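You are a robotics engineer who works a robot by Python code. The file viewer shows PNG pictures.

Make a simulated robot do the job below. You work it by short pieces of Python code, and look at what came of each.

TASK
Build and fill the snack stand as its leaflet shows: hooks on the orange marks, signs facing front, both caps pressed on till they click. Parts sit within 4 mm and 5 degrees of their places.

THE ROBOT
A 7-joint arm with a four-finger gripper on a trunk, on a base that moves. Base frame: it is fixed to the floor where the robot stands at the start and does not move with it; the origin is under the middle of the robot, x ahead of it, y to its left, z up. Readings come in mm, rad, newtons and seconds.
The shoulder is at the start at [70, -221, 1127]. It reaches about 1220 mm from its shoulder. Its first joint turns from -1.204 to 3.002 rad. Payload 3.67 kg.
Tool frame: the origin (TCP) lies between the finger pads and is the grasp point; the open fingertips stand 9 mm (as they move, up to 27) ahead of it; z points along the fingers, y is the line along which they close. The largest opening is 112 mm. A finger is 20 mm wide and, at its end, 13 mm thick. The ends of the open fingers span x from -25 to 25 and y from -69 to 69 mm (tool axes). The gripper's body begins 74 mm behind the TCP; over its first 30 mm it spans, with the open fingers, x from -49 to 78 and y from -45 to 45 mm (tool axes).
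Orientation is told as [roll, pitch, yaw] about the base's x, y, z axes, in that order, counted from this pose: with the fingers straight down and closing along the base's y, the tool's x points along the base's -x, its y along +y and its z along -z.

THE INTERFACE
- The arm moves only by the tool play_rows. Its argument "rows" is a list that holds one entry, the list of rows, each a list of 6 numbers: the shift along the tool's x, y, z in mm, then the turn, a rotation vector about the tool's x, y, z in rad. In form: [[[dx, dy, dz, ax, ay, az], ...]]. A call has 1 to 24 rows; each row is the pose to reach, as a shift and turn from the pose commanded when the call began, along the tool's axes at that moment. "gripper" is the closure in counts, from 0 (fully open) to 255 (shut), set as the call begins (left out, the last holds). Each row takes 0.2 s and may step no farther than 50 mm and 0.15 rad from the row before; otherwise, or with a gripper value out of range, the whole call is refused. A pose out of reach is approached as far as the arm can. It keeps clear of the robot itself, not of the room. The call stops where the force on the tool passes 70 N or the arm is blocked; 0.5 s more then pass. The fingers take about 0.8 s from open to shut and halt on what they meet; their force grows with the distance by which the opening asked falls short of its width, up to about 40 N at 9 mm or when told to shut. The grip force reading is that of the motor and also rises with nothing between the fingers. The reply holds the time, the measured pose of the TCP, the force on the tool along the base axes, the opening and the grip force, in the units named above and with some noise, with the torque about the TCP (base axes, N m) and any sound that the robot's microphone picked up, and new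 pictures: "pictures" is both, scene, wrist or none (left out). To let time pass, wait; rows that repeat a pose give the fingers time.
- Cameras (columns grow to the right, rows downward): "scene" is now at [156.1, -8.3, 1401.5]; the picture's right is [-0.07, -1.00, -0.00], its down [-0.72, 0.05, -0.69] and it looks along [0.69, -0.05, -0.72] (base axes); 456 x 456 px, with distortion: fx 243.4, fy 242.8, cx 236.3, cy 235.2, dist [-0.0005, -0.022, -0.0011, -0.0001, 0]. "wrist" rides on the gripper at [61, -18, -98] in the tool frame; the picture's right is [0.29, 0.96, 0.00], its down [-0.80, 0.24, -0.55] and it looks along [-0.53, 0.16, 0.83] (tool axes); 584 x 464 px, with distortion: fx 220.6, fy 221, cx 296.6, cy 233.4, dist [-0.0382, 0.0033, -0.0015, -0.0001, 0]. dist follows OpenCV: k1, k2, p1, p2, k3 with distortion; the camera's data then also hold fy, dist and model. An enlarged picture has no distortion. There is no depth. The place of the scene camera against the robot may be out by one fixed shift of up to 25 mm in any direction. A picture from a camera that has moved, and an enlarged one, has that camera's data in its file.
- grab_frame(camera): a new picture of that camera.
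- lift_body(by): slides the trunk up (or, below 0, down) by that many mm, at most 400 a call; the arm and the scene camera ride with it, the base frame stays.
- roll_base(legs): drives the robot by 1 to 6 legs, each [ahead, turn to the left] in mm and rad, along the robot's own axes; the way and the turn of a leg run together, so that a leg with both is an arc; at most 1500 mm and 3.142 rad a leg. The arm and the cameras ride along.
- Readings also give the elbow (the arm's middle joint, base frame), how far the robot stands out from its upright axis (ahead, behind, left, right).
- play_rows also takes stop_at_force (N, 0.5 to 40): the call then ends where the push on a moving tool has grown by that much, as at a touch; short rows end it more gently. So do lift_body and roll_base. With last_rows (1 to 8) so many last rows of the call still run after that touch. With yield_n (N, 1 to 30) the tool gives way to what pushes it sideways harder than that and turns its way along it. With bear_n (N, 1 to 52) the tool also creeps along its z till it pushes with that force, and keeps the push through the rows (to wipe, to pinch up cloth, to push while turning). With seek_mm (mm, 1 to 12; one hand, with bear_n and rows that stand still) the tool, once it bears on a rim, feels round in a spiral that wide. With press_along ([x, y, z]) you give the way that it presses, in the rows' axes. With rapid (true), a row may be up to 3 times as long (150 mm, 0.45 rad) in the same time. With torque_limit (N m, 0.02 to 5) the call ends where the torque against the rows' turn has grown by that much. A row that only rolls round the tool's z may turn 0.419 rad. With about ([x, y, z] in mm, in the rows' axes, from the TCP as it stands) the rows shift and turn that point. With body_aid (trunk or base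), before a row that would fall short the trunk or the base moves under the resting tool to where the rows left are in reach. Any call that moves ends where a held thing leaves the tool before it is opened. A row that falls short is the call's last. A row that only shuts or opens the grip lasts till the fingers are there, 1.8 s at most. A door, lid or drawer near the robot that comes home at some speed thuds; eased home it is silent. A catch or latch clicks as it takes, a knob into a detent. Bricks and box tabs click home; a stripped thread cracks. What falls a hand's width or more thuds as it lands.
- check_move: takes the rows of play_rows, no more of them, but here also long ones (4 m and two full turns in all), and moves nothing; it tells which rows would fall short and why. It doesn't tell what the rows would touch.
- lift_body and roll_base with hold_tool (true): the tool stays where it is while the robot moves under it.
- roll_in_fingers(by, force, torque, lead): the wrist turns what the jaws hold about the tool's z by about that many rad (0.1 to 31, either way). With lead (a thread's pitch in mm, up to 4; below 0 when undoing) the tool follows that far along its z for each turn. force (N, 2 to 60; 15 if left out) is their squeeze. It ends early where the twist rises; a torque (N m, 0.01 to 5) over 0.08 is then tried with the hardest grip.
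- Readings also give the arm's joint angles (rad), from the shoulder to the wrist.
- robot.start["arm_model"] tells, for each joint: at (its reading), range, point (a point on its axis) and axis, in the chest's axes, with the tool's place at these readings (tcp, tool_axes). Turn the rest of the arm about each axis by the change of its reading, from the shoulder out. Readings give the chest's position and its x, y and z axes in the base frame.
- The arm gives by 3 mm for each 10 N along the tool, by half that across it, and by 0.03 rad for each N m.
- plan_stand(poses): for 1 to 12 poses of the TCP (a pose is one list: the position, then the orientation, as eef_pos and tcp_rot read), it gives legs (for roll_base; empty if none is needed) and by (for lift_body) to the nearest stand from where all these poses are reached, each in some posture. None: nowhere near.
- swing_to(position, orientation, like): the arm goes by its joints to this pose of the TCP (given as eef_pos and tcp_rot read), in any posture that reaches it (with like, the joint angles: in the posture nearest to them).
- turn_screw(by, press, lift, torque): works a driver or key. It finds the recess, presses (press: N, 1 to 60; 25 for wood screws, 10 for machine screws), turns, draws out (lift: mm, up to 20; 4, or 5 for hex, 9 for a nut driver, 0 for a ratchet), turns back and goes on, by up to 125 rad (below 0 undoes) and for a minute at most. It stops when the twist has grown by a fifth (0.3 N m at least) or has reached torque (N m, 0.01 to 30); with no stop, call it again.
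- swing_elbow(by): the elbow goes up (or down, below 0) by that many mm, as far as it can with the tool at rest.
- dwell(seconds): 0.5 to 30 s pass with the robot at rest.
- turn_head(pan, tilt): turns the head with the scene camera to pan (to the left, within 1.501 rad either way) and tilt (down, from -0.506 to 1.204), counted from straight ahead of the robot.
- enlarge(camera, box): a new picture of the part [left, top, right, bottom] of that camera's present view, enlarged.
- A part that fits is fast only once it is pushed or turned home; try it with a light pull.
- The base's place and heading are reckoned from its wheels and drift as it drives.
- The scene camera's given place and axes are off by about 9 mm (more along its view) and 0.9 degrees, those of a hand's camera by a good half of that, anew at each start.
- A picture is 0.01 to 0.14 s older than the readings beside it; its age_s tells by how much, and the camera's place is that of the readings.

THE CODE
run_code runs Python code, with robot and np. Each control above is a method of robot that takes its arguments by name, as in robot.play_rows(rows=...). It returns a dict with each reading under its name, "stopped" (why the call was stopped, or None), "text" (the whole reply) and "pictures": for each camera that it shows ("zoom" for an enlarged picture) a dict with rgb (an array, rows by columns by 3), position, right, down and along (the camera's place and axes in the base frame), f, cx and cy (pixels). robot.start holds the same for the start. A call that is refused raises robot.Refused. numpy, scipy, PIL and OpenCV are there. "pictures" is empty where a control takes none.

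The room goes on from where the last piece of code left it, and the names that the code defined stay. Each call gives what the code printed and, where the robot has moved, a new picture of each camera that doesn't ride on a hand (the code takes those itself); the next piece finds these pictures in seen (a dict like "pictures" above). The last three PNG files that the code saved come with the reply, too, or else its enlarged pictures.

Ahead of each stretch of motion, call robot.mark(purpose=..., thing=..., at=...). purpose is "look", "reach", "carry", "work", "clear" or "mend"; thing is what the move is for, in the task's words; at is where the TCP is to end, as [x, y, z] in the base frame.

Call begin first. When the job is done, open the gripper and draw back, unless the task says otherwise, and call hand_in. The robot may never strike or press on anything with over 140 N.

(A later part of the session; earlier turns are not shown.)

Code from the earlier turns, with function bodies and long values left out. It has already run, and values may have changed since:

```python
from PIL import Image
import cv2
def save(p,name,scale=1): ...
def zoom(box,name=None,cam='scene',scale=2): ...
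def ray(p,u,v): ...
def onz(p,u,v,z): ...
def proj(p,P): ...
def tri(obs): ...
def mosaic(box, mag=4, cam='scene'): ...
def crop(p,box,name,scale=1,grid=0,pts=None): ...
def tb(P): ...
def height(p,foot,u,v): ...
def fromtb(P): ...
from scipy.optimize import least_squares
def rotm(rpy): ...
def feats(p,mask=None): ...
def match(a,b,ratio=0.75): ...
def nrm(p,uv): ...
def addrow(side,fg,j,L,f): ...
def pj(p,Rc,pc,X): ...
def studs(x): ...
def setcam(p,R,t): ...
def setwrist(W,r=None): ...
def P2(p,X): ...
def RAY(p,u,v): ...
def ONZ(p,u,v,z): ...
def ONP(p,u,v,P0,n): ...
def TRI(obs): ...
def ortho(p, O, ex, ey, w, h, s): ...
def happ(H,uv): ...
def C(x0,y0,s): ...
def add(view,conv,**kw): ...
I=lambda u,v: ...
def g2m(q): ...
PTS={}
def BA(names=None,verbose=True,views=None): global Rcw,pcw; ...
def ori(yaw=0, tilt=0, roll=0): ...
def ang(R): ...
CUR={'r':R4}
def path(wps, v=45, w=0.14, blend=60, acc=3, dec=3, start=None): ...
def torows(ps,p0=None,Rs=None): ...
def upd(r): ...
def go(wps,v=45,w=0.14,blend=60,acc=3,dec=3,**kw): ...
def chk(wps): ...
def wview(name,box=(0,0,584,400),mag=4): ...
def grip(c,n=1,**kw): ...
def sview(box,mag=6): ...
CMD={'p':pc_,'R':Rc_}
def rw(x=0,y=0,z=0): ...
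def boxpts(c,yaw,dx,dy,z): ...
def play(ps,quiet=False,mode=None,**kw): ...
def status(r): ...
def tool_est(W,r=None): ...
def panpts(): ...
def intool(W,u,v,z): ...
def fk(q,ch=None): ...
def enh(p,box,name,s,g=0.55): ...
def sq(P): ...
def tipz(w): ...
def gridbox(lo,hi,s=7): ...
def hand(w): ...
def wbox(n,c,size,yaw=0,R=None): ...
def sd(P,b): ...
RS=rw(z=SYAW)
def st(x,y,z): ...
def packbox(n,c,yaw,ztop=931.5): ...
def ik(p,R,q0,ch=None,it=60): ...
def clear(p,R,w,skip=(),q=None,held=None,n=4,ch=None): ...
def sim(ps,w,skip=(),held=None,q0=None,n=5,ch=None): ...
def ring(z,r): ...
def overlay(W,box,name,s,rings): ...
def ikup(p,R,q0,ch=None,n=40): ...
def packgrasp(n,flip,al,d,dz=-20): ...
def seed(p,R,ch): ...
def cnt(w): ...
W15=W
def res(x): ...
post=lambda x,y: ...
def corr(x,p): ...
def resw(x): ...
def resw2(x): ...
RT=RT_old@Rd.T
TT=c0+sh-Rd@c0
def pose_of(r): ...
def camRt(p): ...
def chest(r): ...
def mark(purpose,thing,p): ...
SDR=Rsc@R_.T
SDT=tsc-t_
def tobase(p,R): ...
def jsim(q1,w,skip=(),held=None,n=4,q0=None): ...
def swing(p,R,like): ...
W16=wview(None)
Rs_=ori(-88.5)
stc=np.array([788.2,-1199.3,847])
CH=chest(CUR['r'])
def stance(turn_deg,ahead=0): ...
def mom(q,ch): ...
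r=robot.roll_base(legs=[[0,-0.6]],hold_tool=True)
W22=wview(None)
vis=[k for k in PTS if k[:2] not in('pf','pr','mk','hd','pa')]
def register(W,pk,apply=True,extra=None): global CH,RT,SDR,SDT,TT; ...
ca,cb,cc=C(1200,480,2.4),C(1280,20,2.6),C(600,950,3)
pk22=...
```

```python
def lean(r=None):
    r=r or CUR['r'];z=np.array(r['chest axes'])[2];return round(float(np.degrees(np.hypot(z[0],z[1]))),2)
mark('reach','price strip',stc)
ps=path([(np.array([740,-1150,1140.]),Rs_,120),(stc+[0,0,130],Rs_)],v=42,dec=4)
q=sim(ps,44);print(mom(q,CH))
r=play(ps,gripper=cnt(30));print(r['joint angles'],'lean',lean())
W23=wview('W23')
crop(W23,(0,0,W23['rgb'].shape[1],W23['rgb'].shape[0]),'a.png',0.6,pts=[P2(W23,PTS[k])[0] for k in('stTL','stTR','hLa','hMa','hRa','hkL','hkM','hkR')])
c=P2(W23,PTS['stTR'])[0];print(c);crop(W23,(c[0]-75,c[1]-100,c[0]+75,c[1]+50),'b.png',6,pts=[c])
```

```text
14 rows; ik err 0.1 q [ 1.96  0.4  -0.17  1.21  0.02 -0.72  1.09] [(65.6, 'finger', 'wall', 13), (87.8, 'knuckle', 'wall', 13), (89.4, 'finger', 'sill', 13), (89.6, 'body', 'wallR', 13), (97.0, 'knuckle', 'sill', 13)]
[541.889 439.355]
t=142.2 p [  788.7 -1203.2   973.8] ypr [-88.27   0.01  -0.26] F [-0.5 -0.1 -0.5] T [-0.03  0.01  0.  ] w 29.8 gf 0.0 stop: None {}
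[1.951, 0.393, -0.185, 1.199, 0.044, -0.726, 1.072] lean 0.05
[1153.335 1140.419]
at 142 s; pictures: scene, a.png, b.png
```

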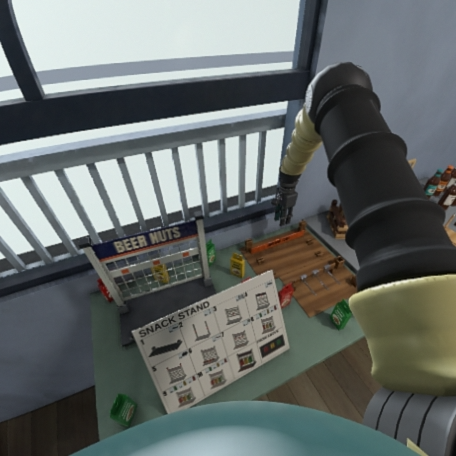

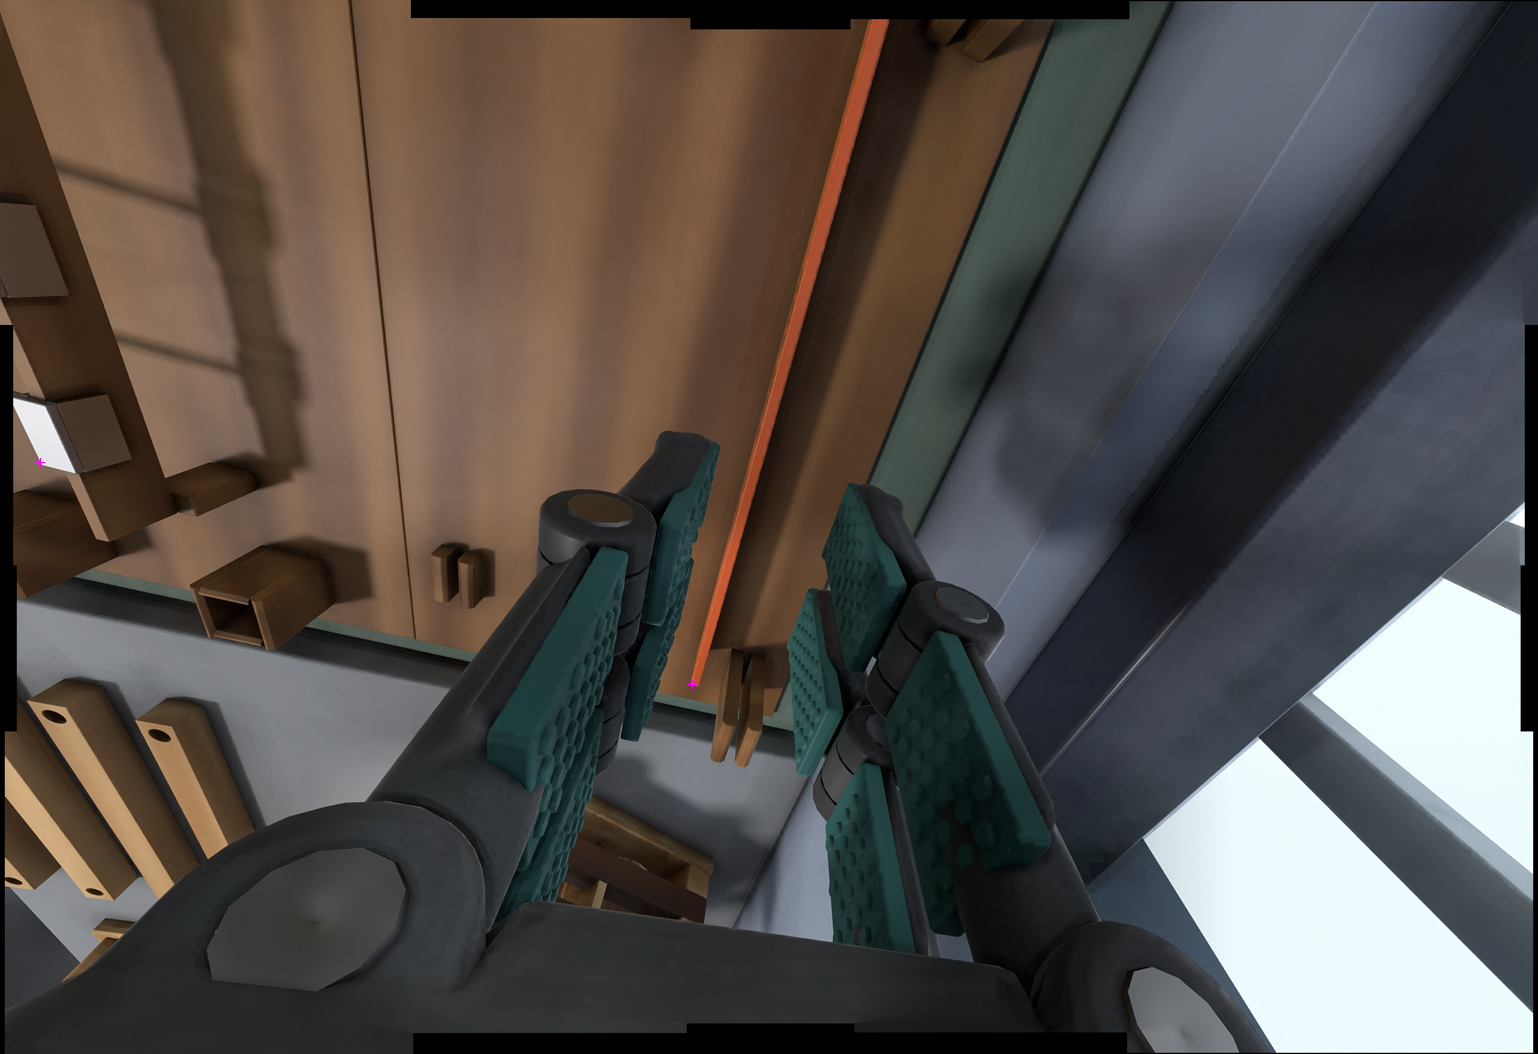

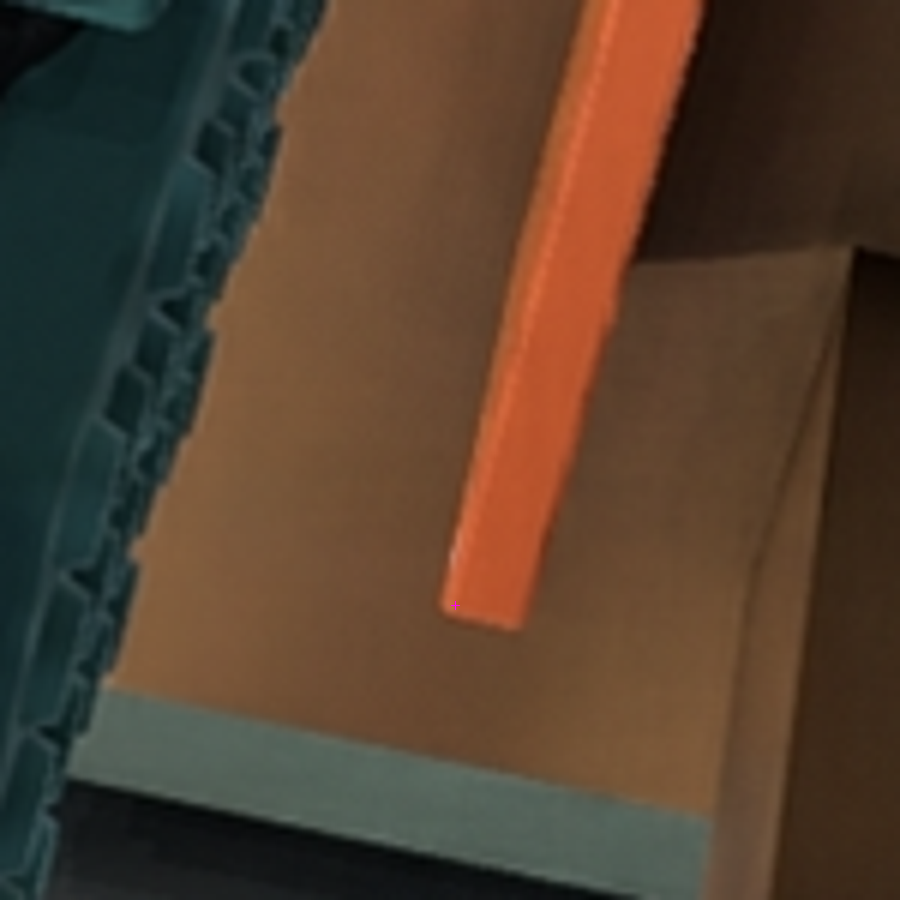

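```python
cc=C(int(c[0]-75),int(c[1]-100),6)
print(ONZ(W23,*cc(443,610),838).round(1),ONZ(W23,*cc(522,630),838).round(1),ONZ(W23,868/0.6,20/0.6,838).round(1),ONZ(W23,888/0.6,20/0.6,838).round(1))
r=go((stc+[0,0,30],Rs_),v=32,acc=1,dec=3,mode='inc',gripper=cnt(22));print('lean',lean())
W24=wview(None,(150,0,450,400))
e=np.array([np.sin(np.radians(-1.42)),np.cos(np.radians(1.42)),0]);L=[stc*[1,1,0]+[0,0,838]+e*s+[dx,0,0] for s in(-150,-100,-50,0,50,80) for dx in(-2.5,2.5)]
crop(W24,(300,0,1000,1400),'a.png',1.1,pts=P2(W24,L))
```

```text
[  788.8 -1349.5   838. ] [  793.5 -1349.6   838. ] [  780.6 -1077.4   838. ] [  786.3 -1075.5   838. ]
t=143.8 p [  788.5 -1199.1   878. ] ypr [-88.74   0.25   0.14] F [ 0.4 -0.2  0.5] T [-0.01  0.01  0.01] w 22.2 gf 0.1 stop: None {}
lean 0.05
at 144 s; pictures: scene, a.png
```

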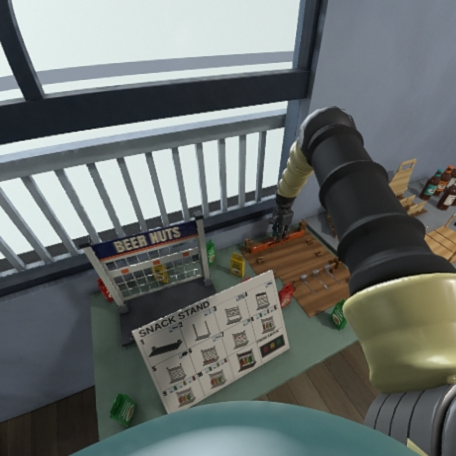

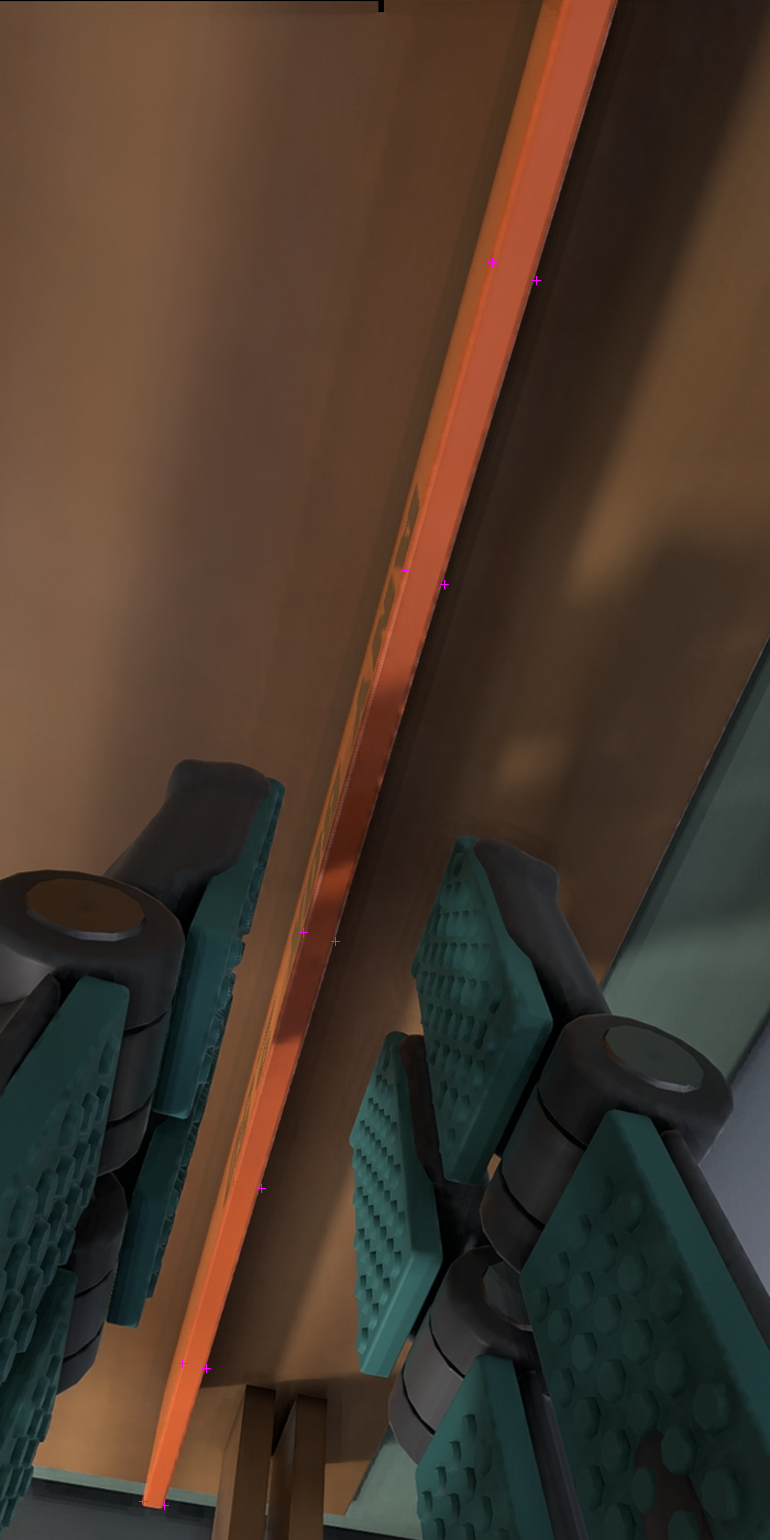

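```python
Rs_=ori(-88.55)
r=go((np.array([788.0,-1199.5,847]),Rs_),v=16,acc=1,dec=2,stop_at_force=6)
if not r['stopped']:
    r=grip(255);print('lean',lean())
    W25=wview(None,(150,0,450,400));crop(W25,(300,0,1000,1500),'a.png',1.1,pts=P2(W25,L))
    stripP=(CUR['p'].copy(),CUR['R'].copy())
```

```text
t=145.5 p [  788.1 -1200.    847. ] ypr [-88.68  -0.16   0.23] F [ 0.4  0.2 -0.1] T [-0.01 -0.01 -0.01] w 22.2 gf 0.0 stop: None {}
t=146.2 p [  788.6 -1199.6   848.2] ypr [-88.73  -0.24   0.19] F [ 0.2 -1.3  0.5] T [-0.03 -0.04 -0.01] w 4.9 gf 38.3 stop: None {'mean force': [0.03, 0.17, 0.28]}
lean 0.04
at 146 s; pictures: scene, a.png
```

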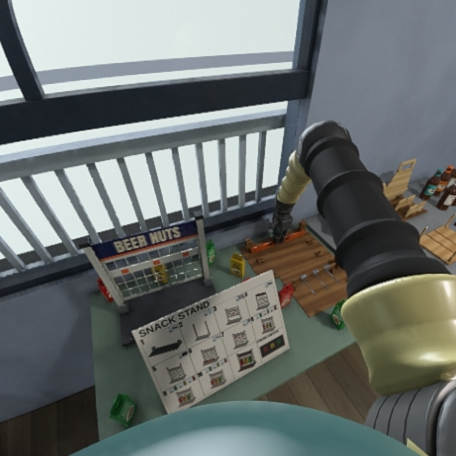

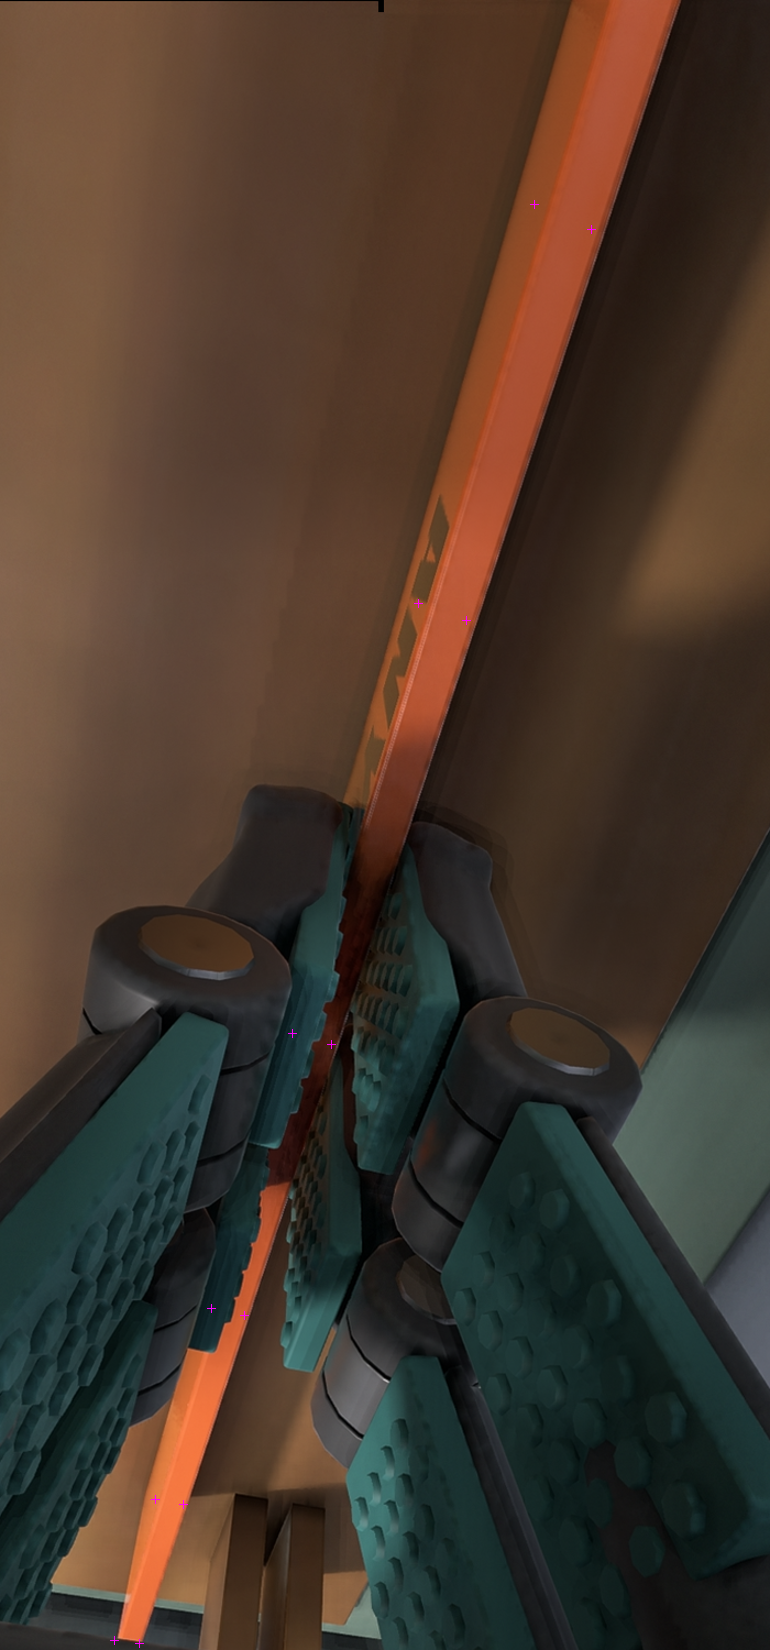

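```python
cc=C(300,0,1.1)
zt=9.6
for q in[(119,1638),(142,1641),(432,603),(470,612),(610,0),(680,0),(585,0)]: print(intool(W25,*cc(*q),zt).round(2))
stripheld=gridbox([-150,-2.5,zt],[150,2.5,zt+35],10)
wbox('chan',[580.6,-635.3,817],[14,310,12],-2.2)
Rc_=ori(-92.15);chc=np.array([580.8,-635.3,856.5])
p0=CUR['p'].copy()
ps=path([(p0+[-6,0,75],CUR['R'],40),(np.array([690,-1170,1025.]),ori(-89),80),(np.array([590,-1000,1035.]),ori(-91),110),(np.array([582,-690,1010.]),Rc_,60),(chc+[0,0,100],Rc_)],v=42)
q=sim(ps,5,skip=('held:board','held:table','finger:board','finger:table'),held=stripheld,n=8)
sim(path([(chc,Rc_)],start=ps[-1]),5,skip=('held:chan','held:base','held:table'),held=stripheld,q0=q)
```

```text
[-148.77   -1.74    9.6 ]
[-148.65    2.96    9.6 ]
[50.74 -1.83  9.6 ]
[51.03  1.91  9.6 ]
[92.03 -2.16  9.6 ]
[93.49  2.73  9.6 ]
[91.51 -3.9   9.6 ]
21 rows; ik err 0.1 q [ 2.19 -0.36  0.15  1.93  0.36 -0.22  1.63] [(14.1, 'held', 'ph1', 0), (15.3, 'held', 'ph2', 0), (38.2, 'held', 'r3t', 16), (50.7, 'body', 'wall', 0), (51.9, 'knuckle', 'wall', 0), (56.3, 'held', 'y2t', 6), (57.9, 'body', 'capR', 13), (60.1, 'body', 'postR', 14)]
5 rows; ik err 0.1 q [ 1.98 -0.37  0.11  1.83  0.36 -0.13  1.63] [(7.2, 'finger', 'chan', 4), (18.8, 'finger', 'base', 4), (29.2, 'finger', 'table', 4), (44.2, 'knuckle', 'chan', 4), (55.2, 'knuckle', 'base', 4)]
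at 146 s; pictures: none, as the robot has not moved
```

```python
t=robot.check_move(rows=[torows(ps+[(chc+[0,0,50],Rc_),(chc,Rc_)])])['text'];print(t)
if 'short' not in t or 'none' in t.lower() or 'no row' in t.lower():
    mark('carry','price strip',chc)
    r=play(ps);print(r['joint angles'],'lean',lean())
    W26=wview('W26')
    chp=[PTS[k] for k in('chFL','chBL','chFR','chBR','baseFR','baseBR','y2r','g1L','r3L','y1L')]
    crop(W26,(0,0,W26['rgb'].shape[1],W26['rgb'].shape[0]),'a.png',0.7,pts=P2(W26,chp))
```

```text
every row is in reach
t=151.4 p [ 581.  -639.6  955.3] ypr [-92.07   0.07   0.04] F [ 0.6  0.5 -0.9] T [0.02 0.01 0.03] w 4.9 gf 38.8 stop: None {}
[2.185, -0.365, 0.141, 1.939, 0.417, -0.222, 1.576] lean 0.01
at 151 s; pictures: scene, a.png
```

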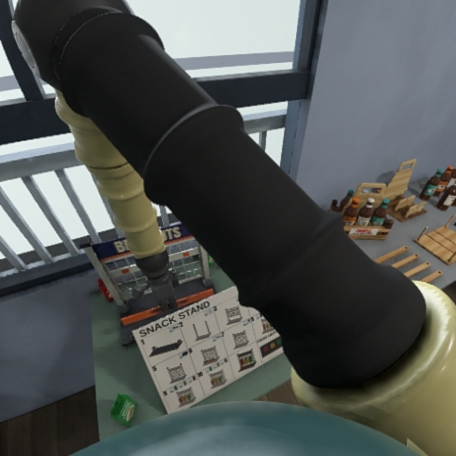

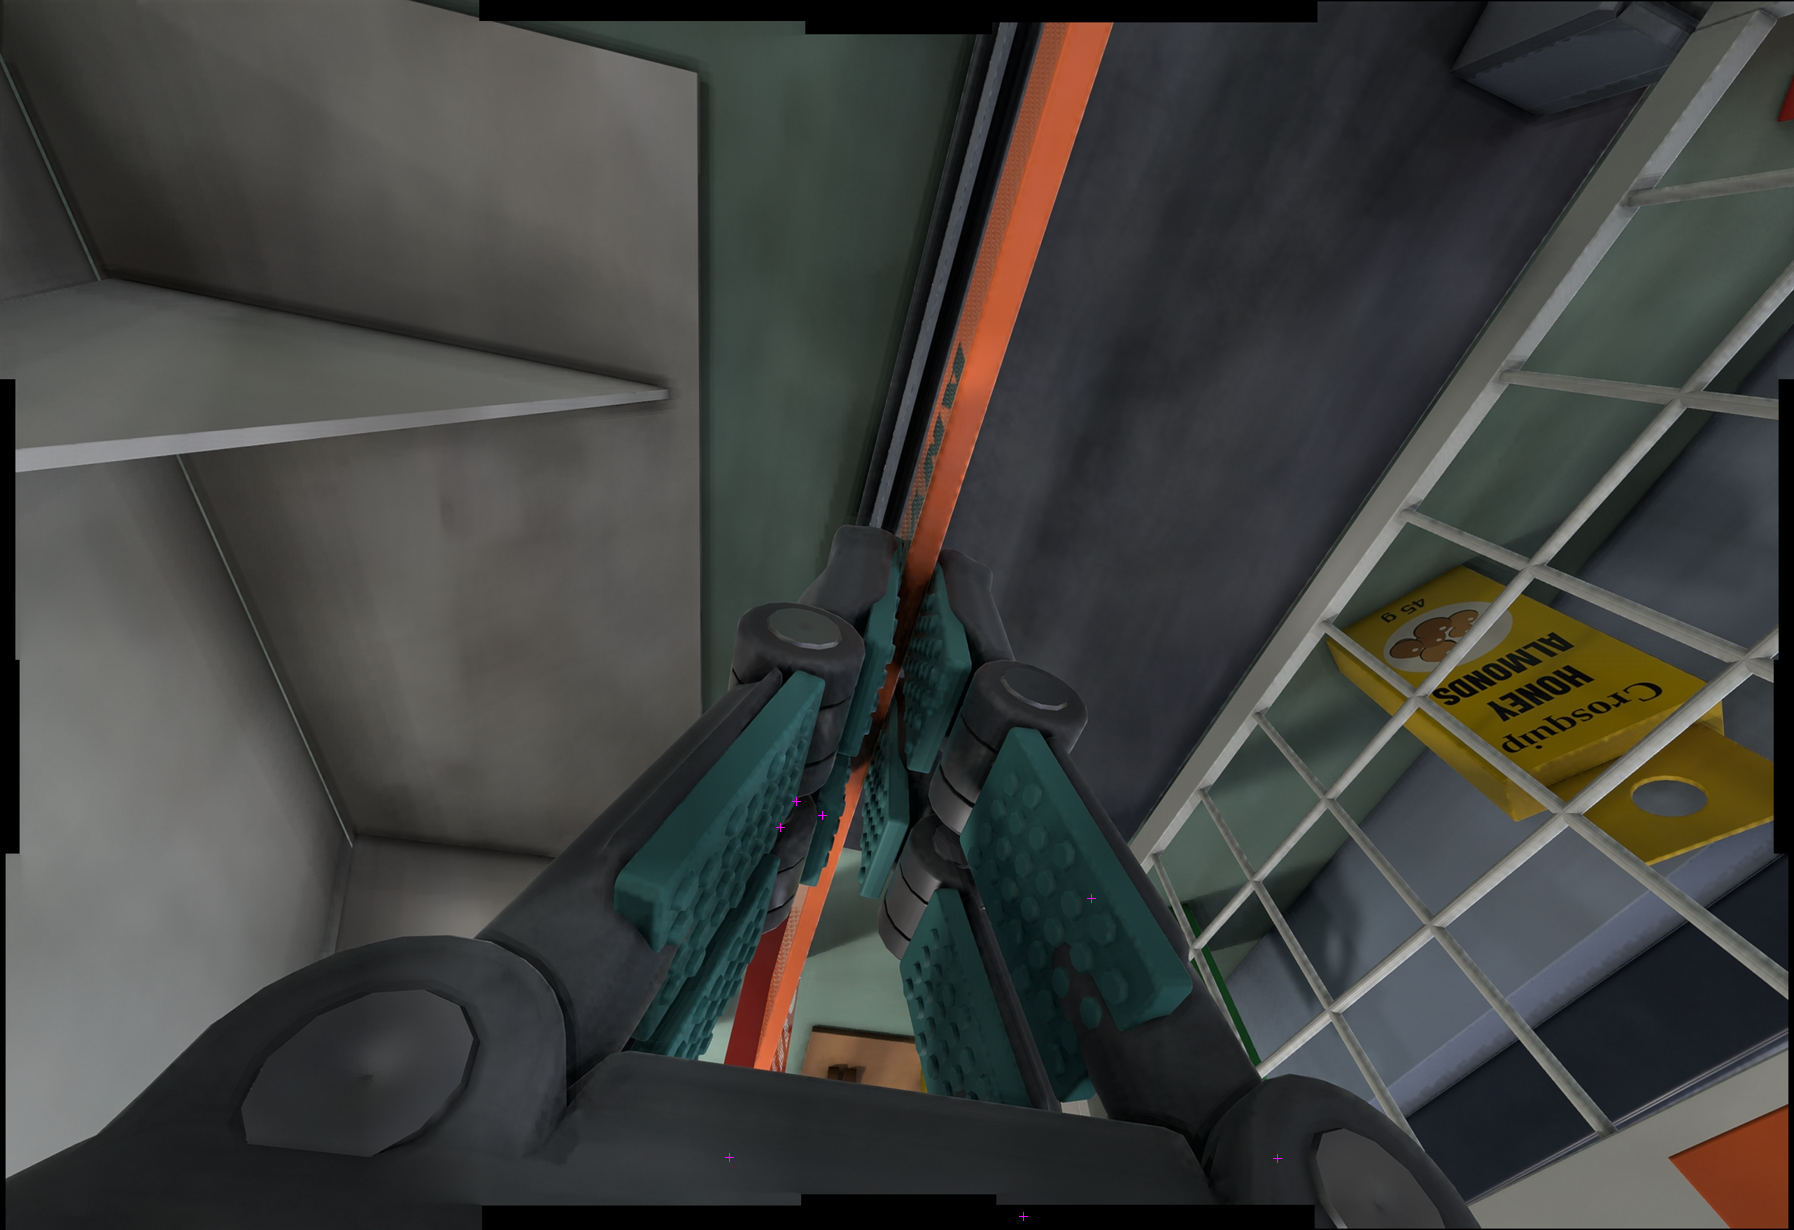

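```python
def topview(W,c,yaw,w,h,z,s=0.1):
    R=rw(z=yaw);O=np.array([c[0],c[1],z])+R@[h/2,w/2,0]
    return ortho(W,O,R@[0,-1,0],R@[-1,0,0],int(w/s),int(h/s),s)[0]
def rule(a,s,step=5):
    a=a.copy();h,w=a.shape[:2]
    for k in range(-40,41):
        y=int(round(h/2-k*step/s));x=int(round(w/2-k*step*2/s))
        if 0<=y<h: cv2.line(a,(0,y),(w if k==0 else 14,y),(255,0,255),1);cv2.putText(a,str(k*step),(16,y+4),0,0.4,(255,255,0),1)
        if 0<=x<w: cv2.line(a,(x,0),(x,10),(255,0,255),1);cv2.putText(a,str(k*step*2),(x-10,22),0,0.35,(255,255,0),1)
    return a
br=lambda a,g=2.5:(np.clip(a.astype(float)/255*g,0,1)**0.7*255).astype(np.uint8)
ims=[rule(br(topview(W,chc,-2.15,340,40,823,0.18)),0.18) for W in(W26,W22,W16,W15)]
Image.fromarray(np.vstack(ims)).save('a.png')
```

```text
at 151 s; pictures: a.png
```

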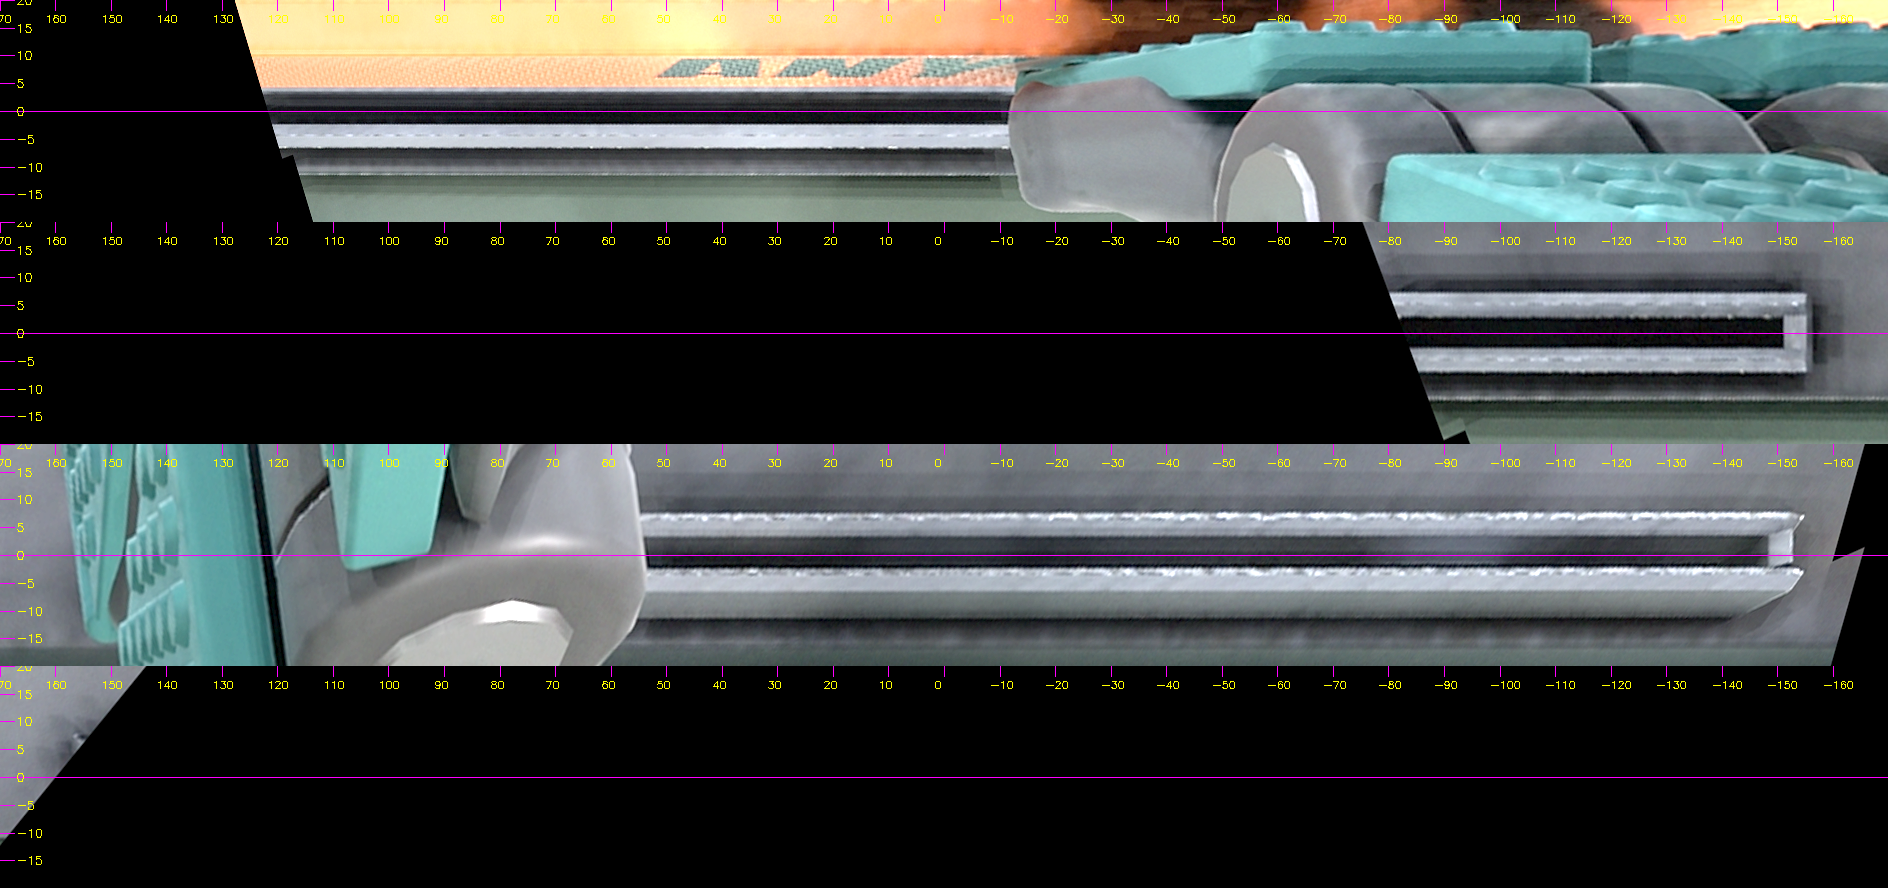

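```python
chc=np.array([581.1,-635.5,856.5])
r=go((chc+[0,0,17],Rc_),v=30,acc=1,dec=3)
W27=wview(None,(150,0,450,400));crop(W27,(300,0,1000,1500),'a.png',1.1)
S=sview((115,305,165,350),mag=9);enh(S,(0,0,S['rgb'].shape[1],S['rgb'].shape[0]),'b.png',2.4)
Image.fromarray(rule(br(topview(W27,chc,-2.15,340,40,823,0.18)),0.18)).save('c.png')
```

```text
t=152.7 p [ 581.1 -635.   873.9] ypr [-92.06   0.06   0.03] F [ 0.1 -0.5 -0.2] T [-0.02 -0.01  0.01] w 4.9 gf 38.2 stop: None {}
at 153 s; pictures: scene, a.png, b.png, c.png
```

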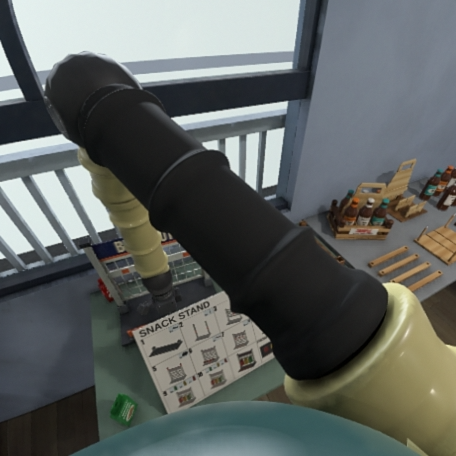

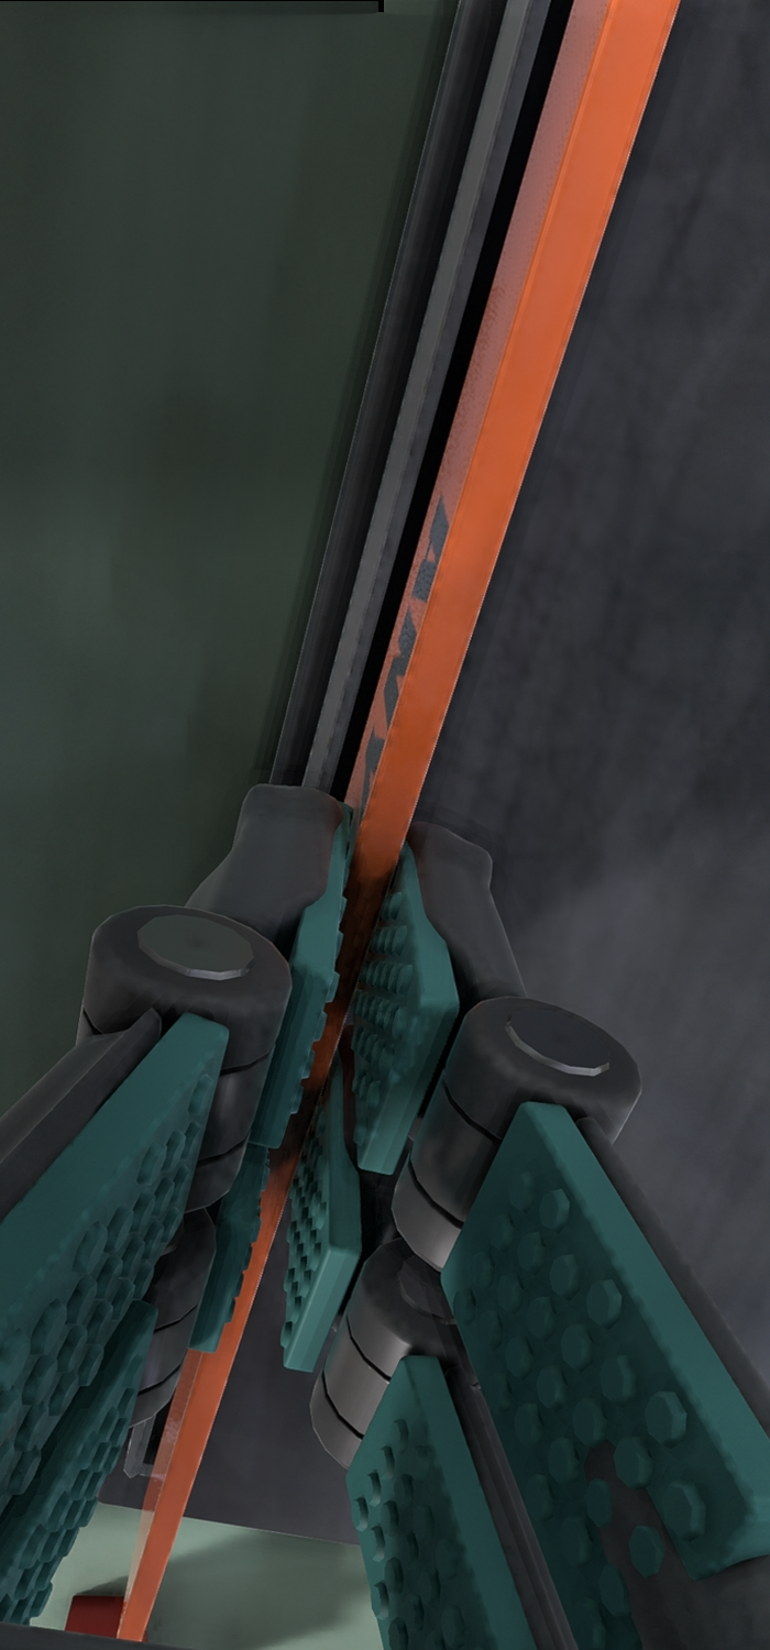

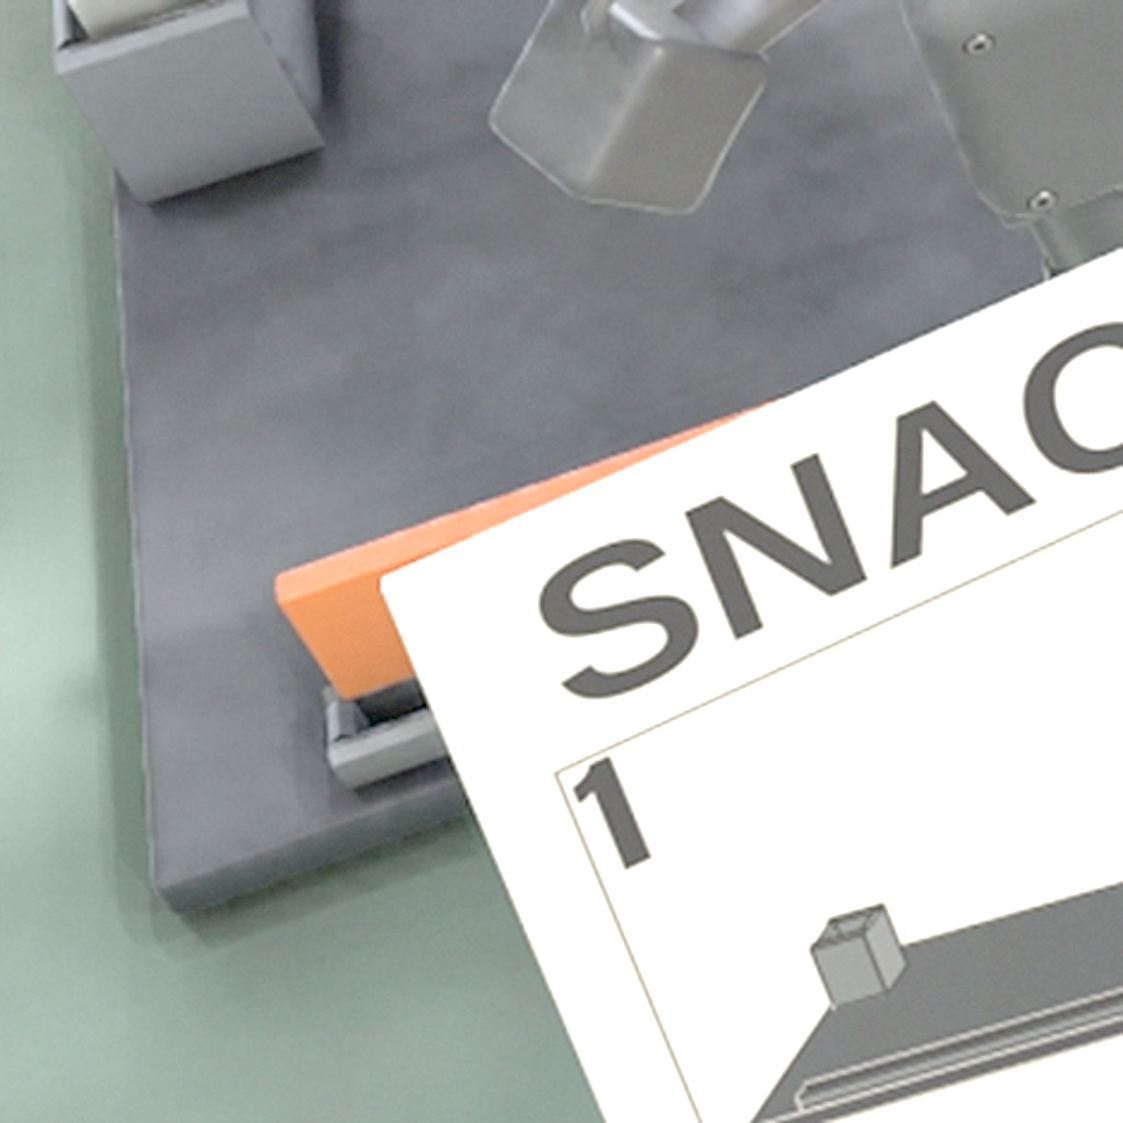

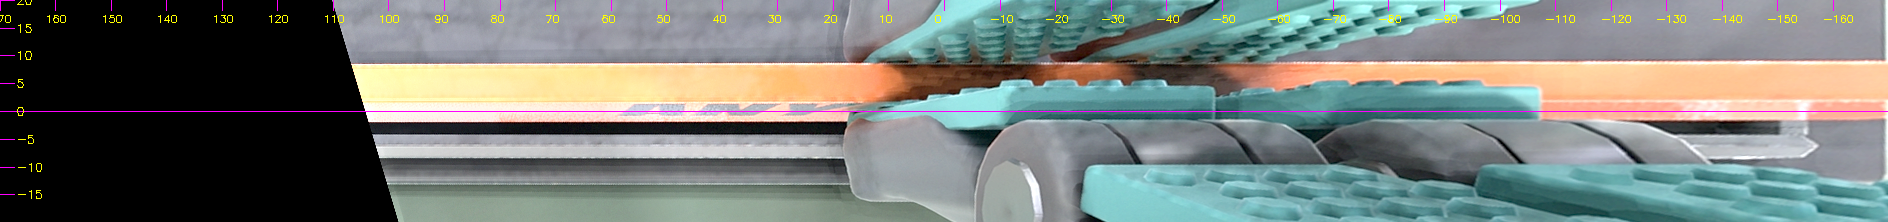

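```python
cc=C(0,0,2.4)
a=ONZ(S,*cc(343,698),829.3);b=ONZ(S,*cc(277,598),864.3);f=ONZ(S,*cc(329,752),823);g=ONZ(S,*cc(326,689),823);k=ONZ(S,*cc(160,888),811)
print(a.round(1),b.round(1),f.round(1),g.round(1),k.round(1))
print(RS.T@(a-(f+g)/2),RS.T@(b-(f+g)/2))
```

```text
[ 588.4 -483.   829.3] [ 588.1 -483.2  864.3] [ 584.  -478.5  823. ] [ 594.7 -479.3  823. ] [ 579.4 -449.   811. ]
[-0.835 -4.097  6.3  ] [-1.12 -4.36 41.3 ]
at 153 s; pictures: none, as the robot has not moved
```

```python
tc=np.array([580.0,-635.9,0])
r=go([(tc+[0,0,870.5],Rc_,0),(tc+[0,0,851],Rc_)],v=3.5,acc=1,dec=1,stop_at_force=5)
W28=wview(None,(150,0,450,400));crop(W28,(300,0,1000,1500),'a.png',1.1)
S=sview((115,305,165,350),mag=9);enh(S,(0,0,S['rgb'].shape[1],S['rgb'].shape[0]),'b.png',2.4)
```

```text
t=154.6 p [ 580.2 -635.4  856.8] ypr [-92.09  -0.2    0.1 ] F [ 0.6  0.  -1. ] T [0.06 0.01 0.07] w 4.9 gf 38.0 stop: stopped in row 7: the force on the tool changed by as much as was asked; the commanded pos {}
at 155 s; pictures: scene, a.png, b.png
```

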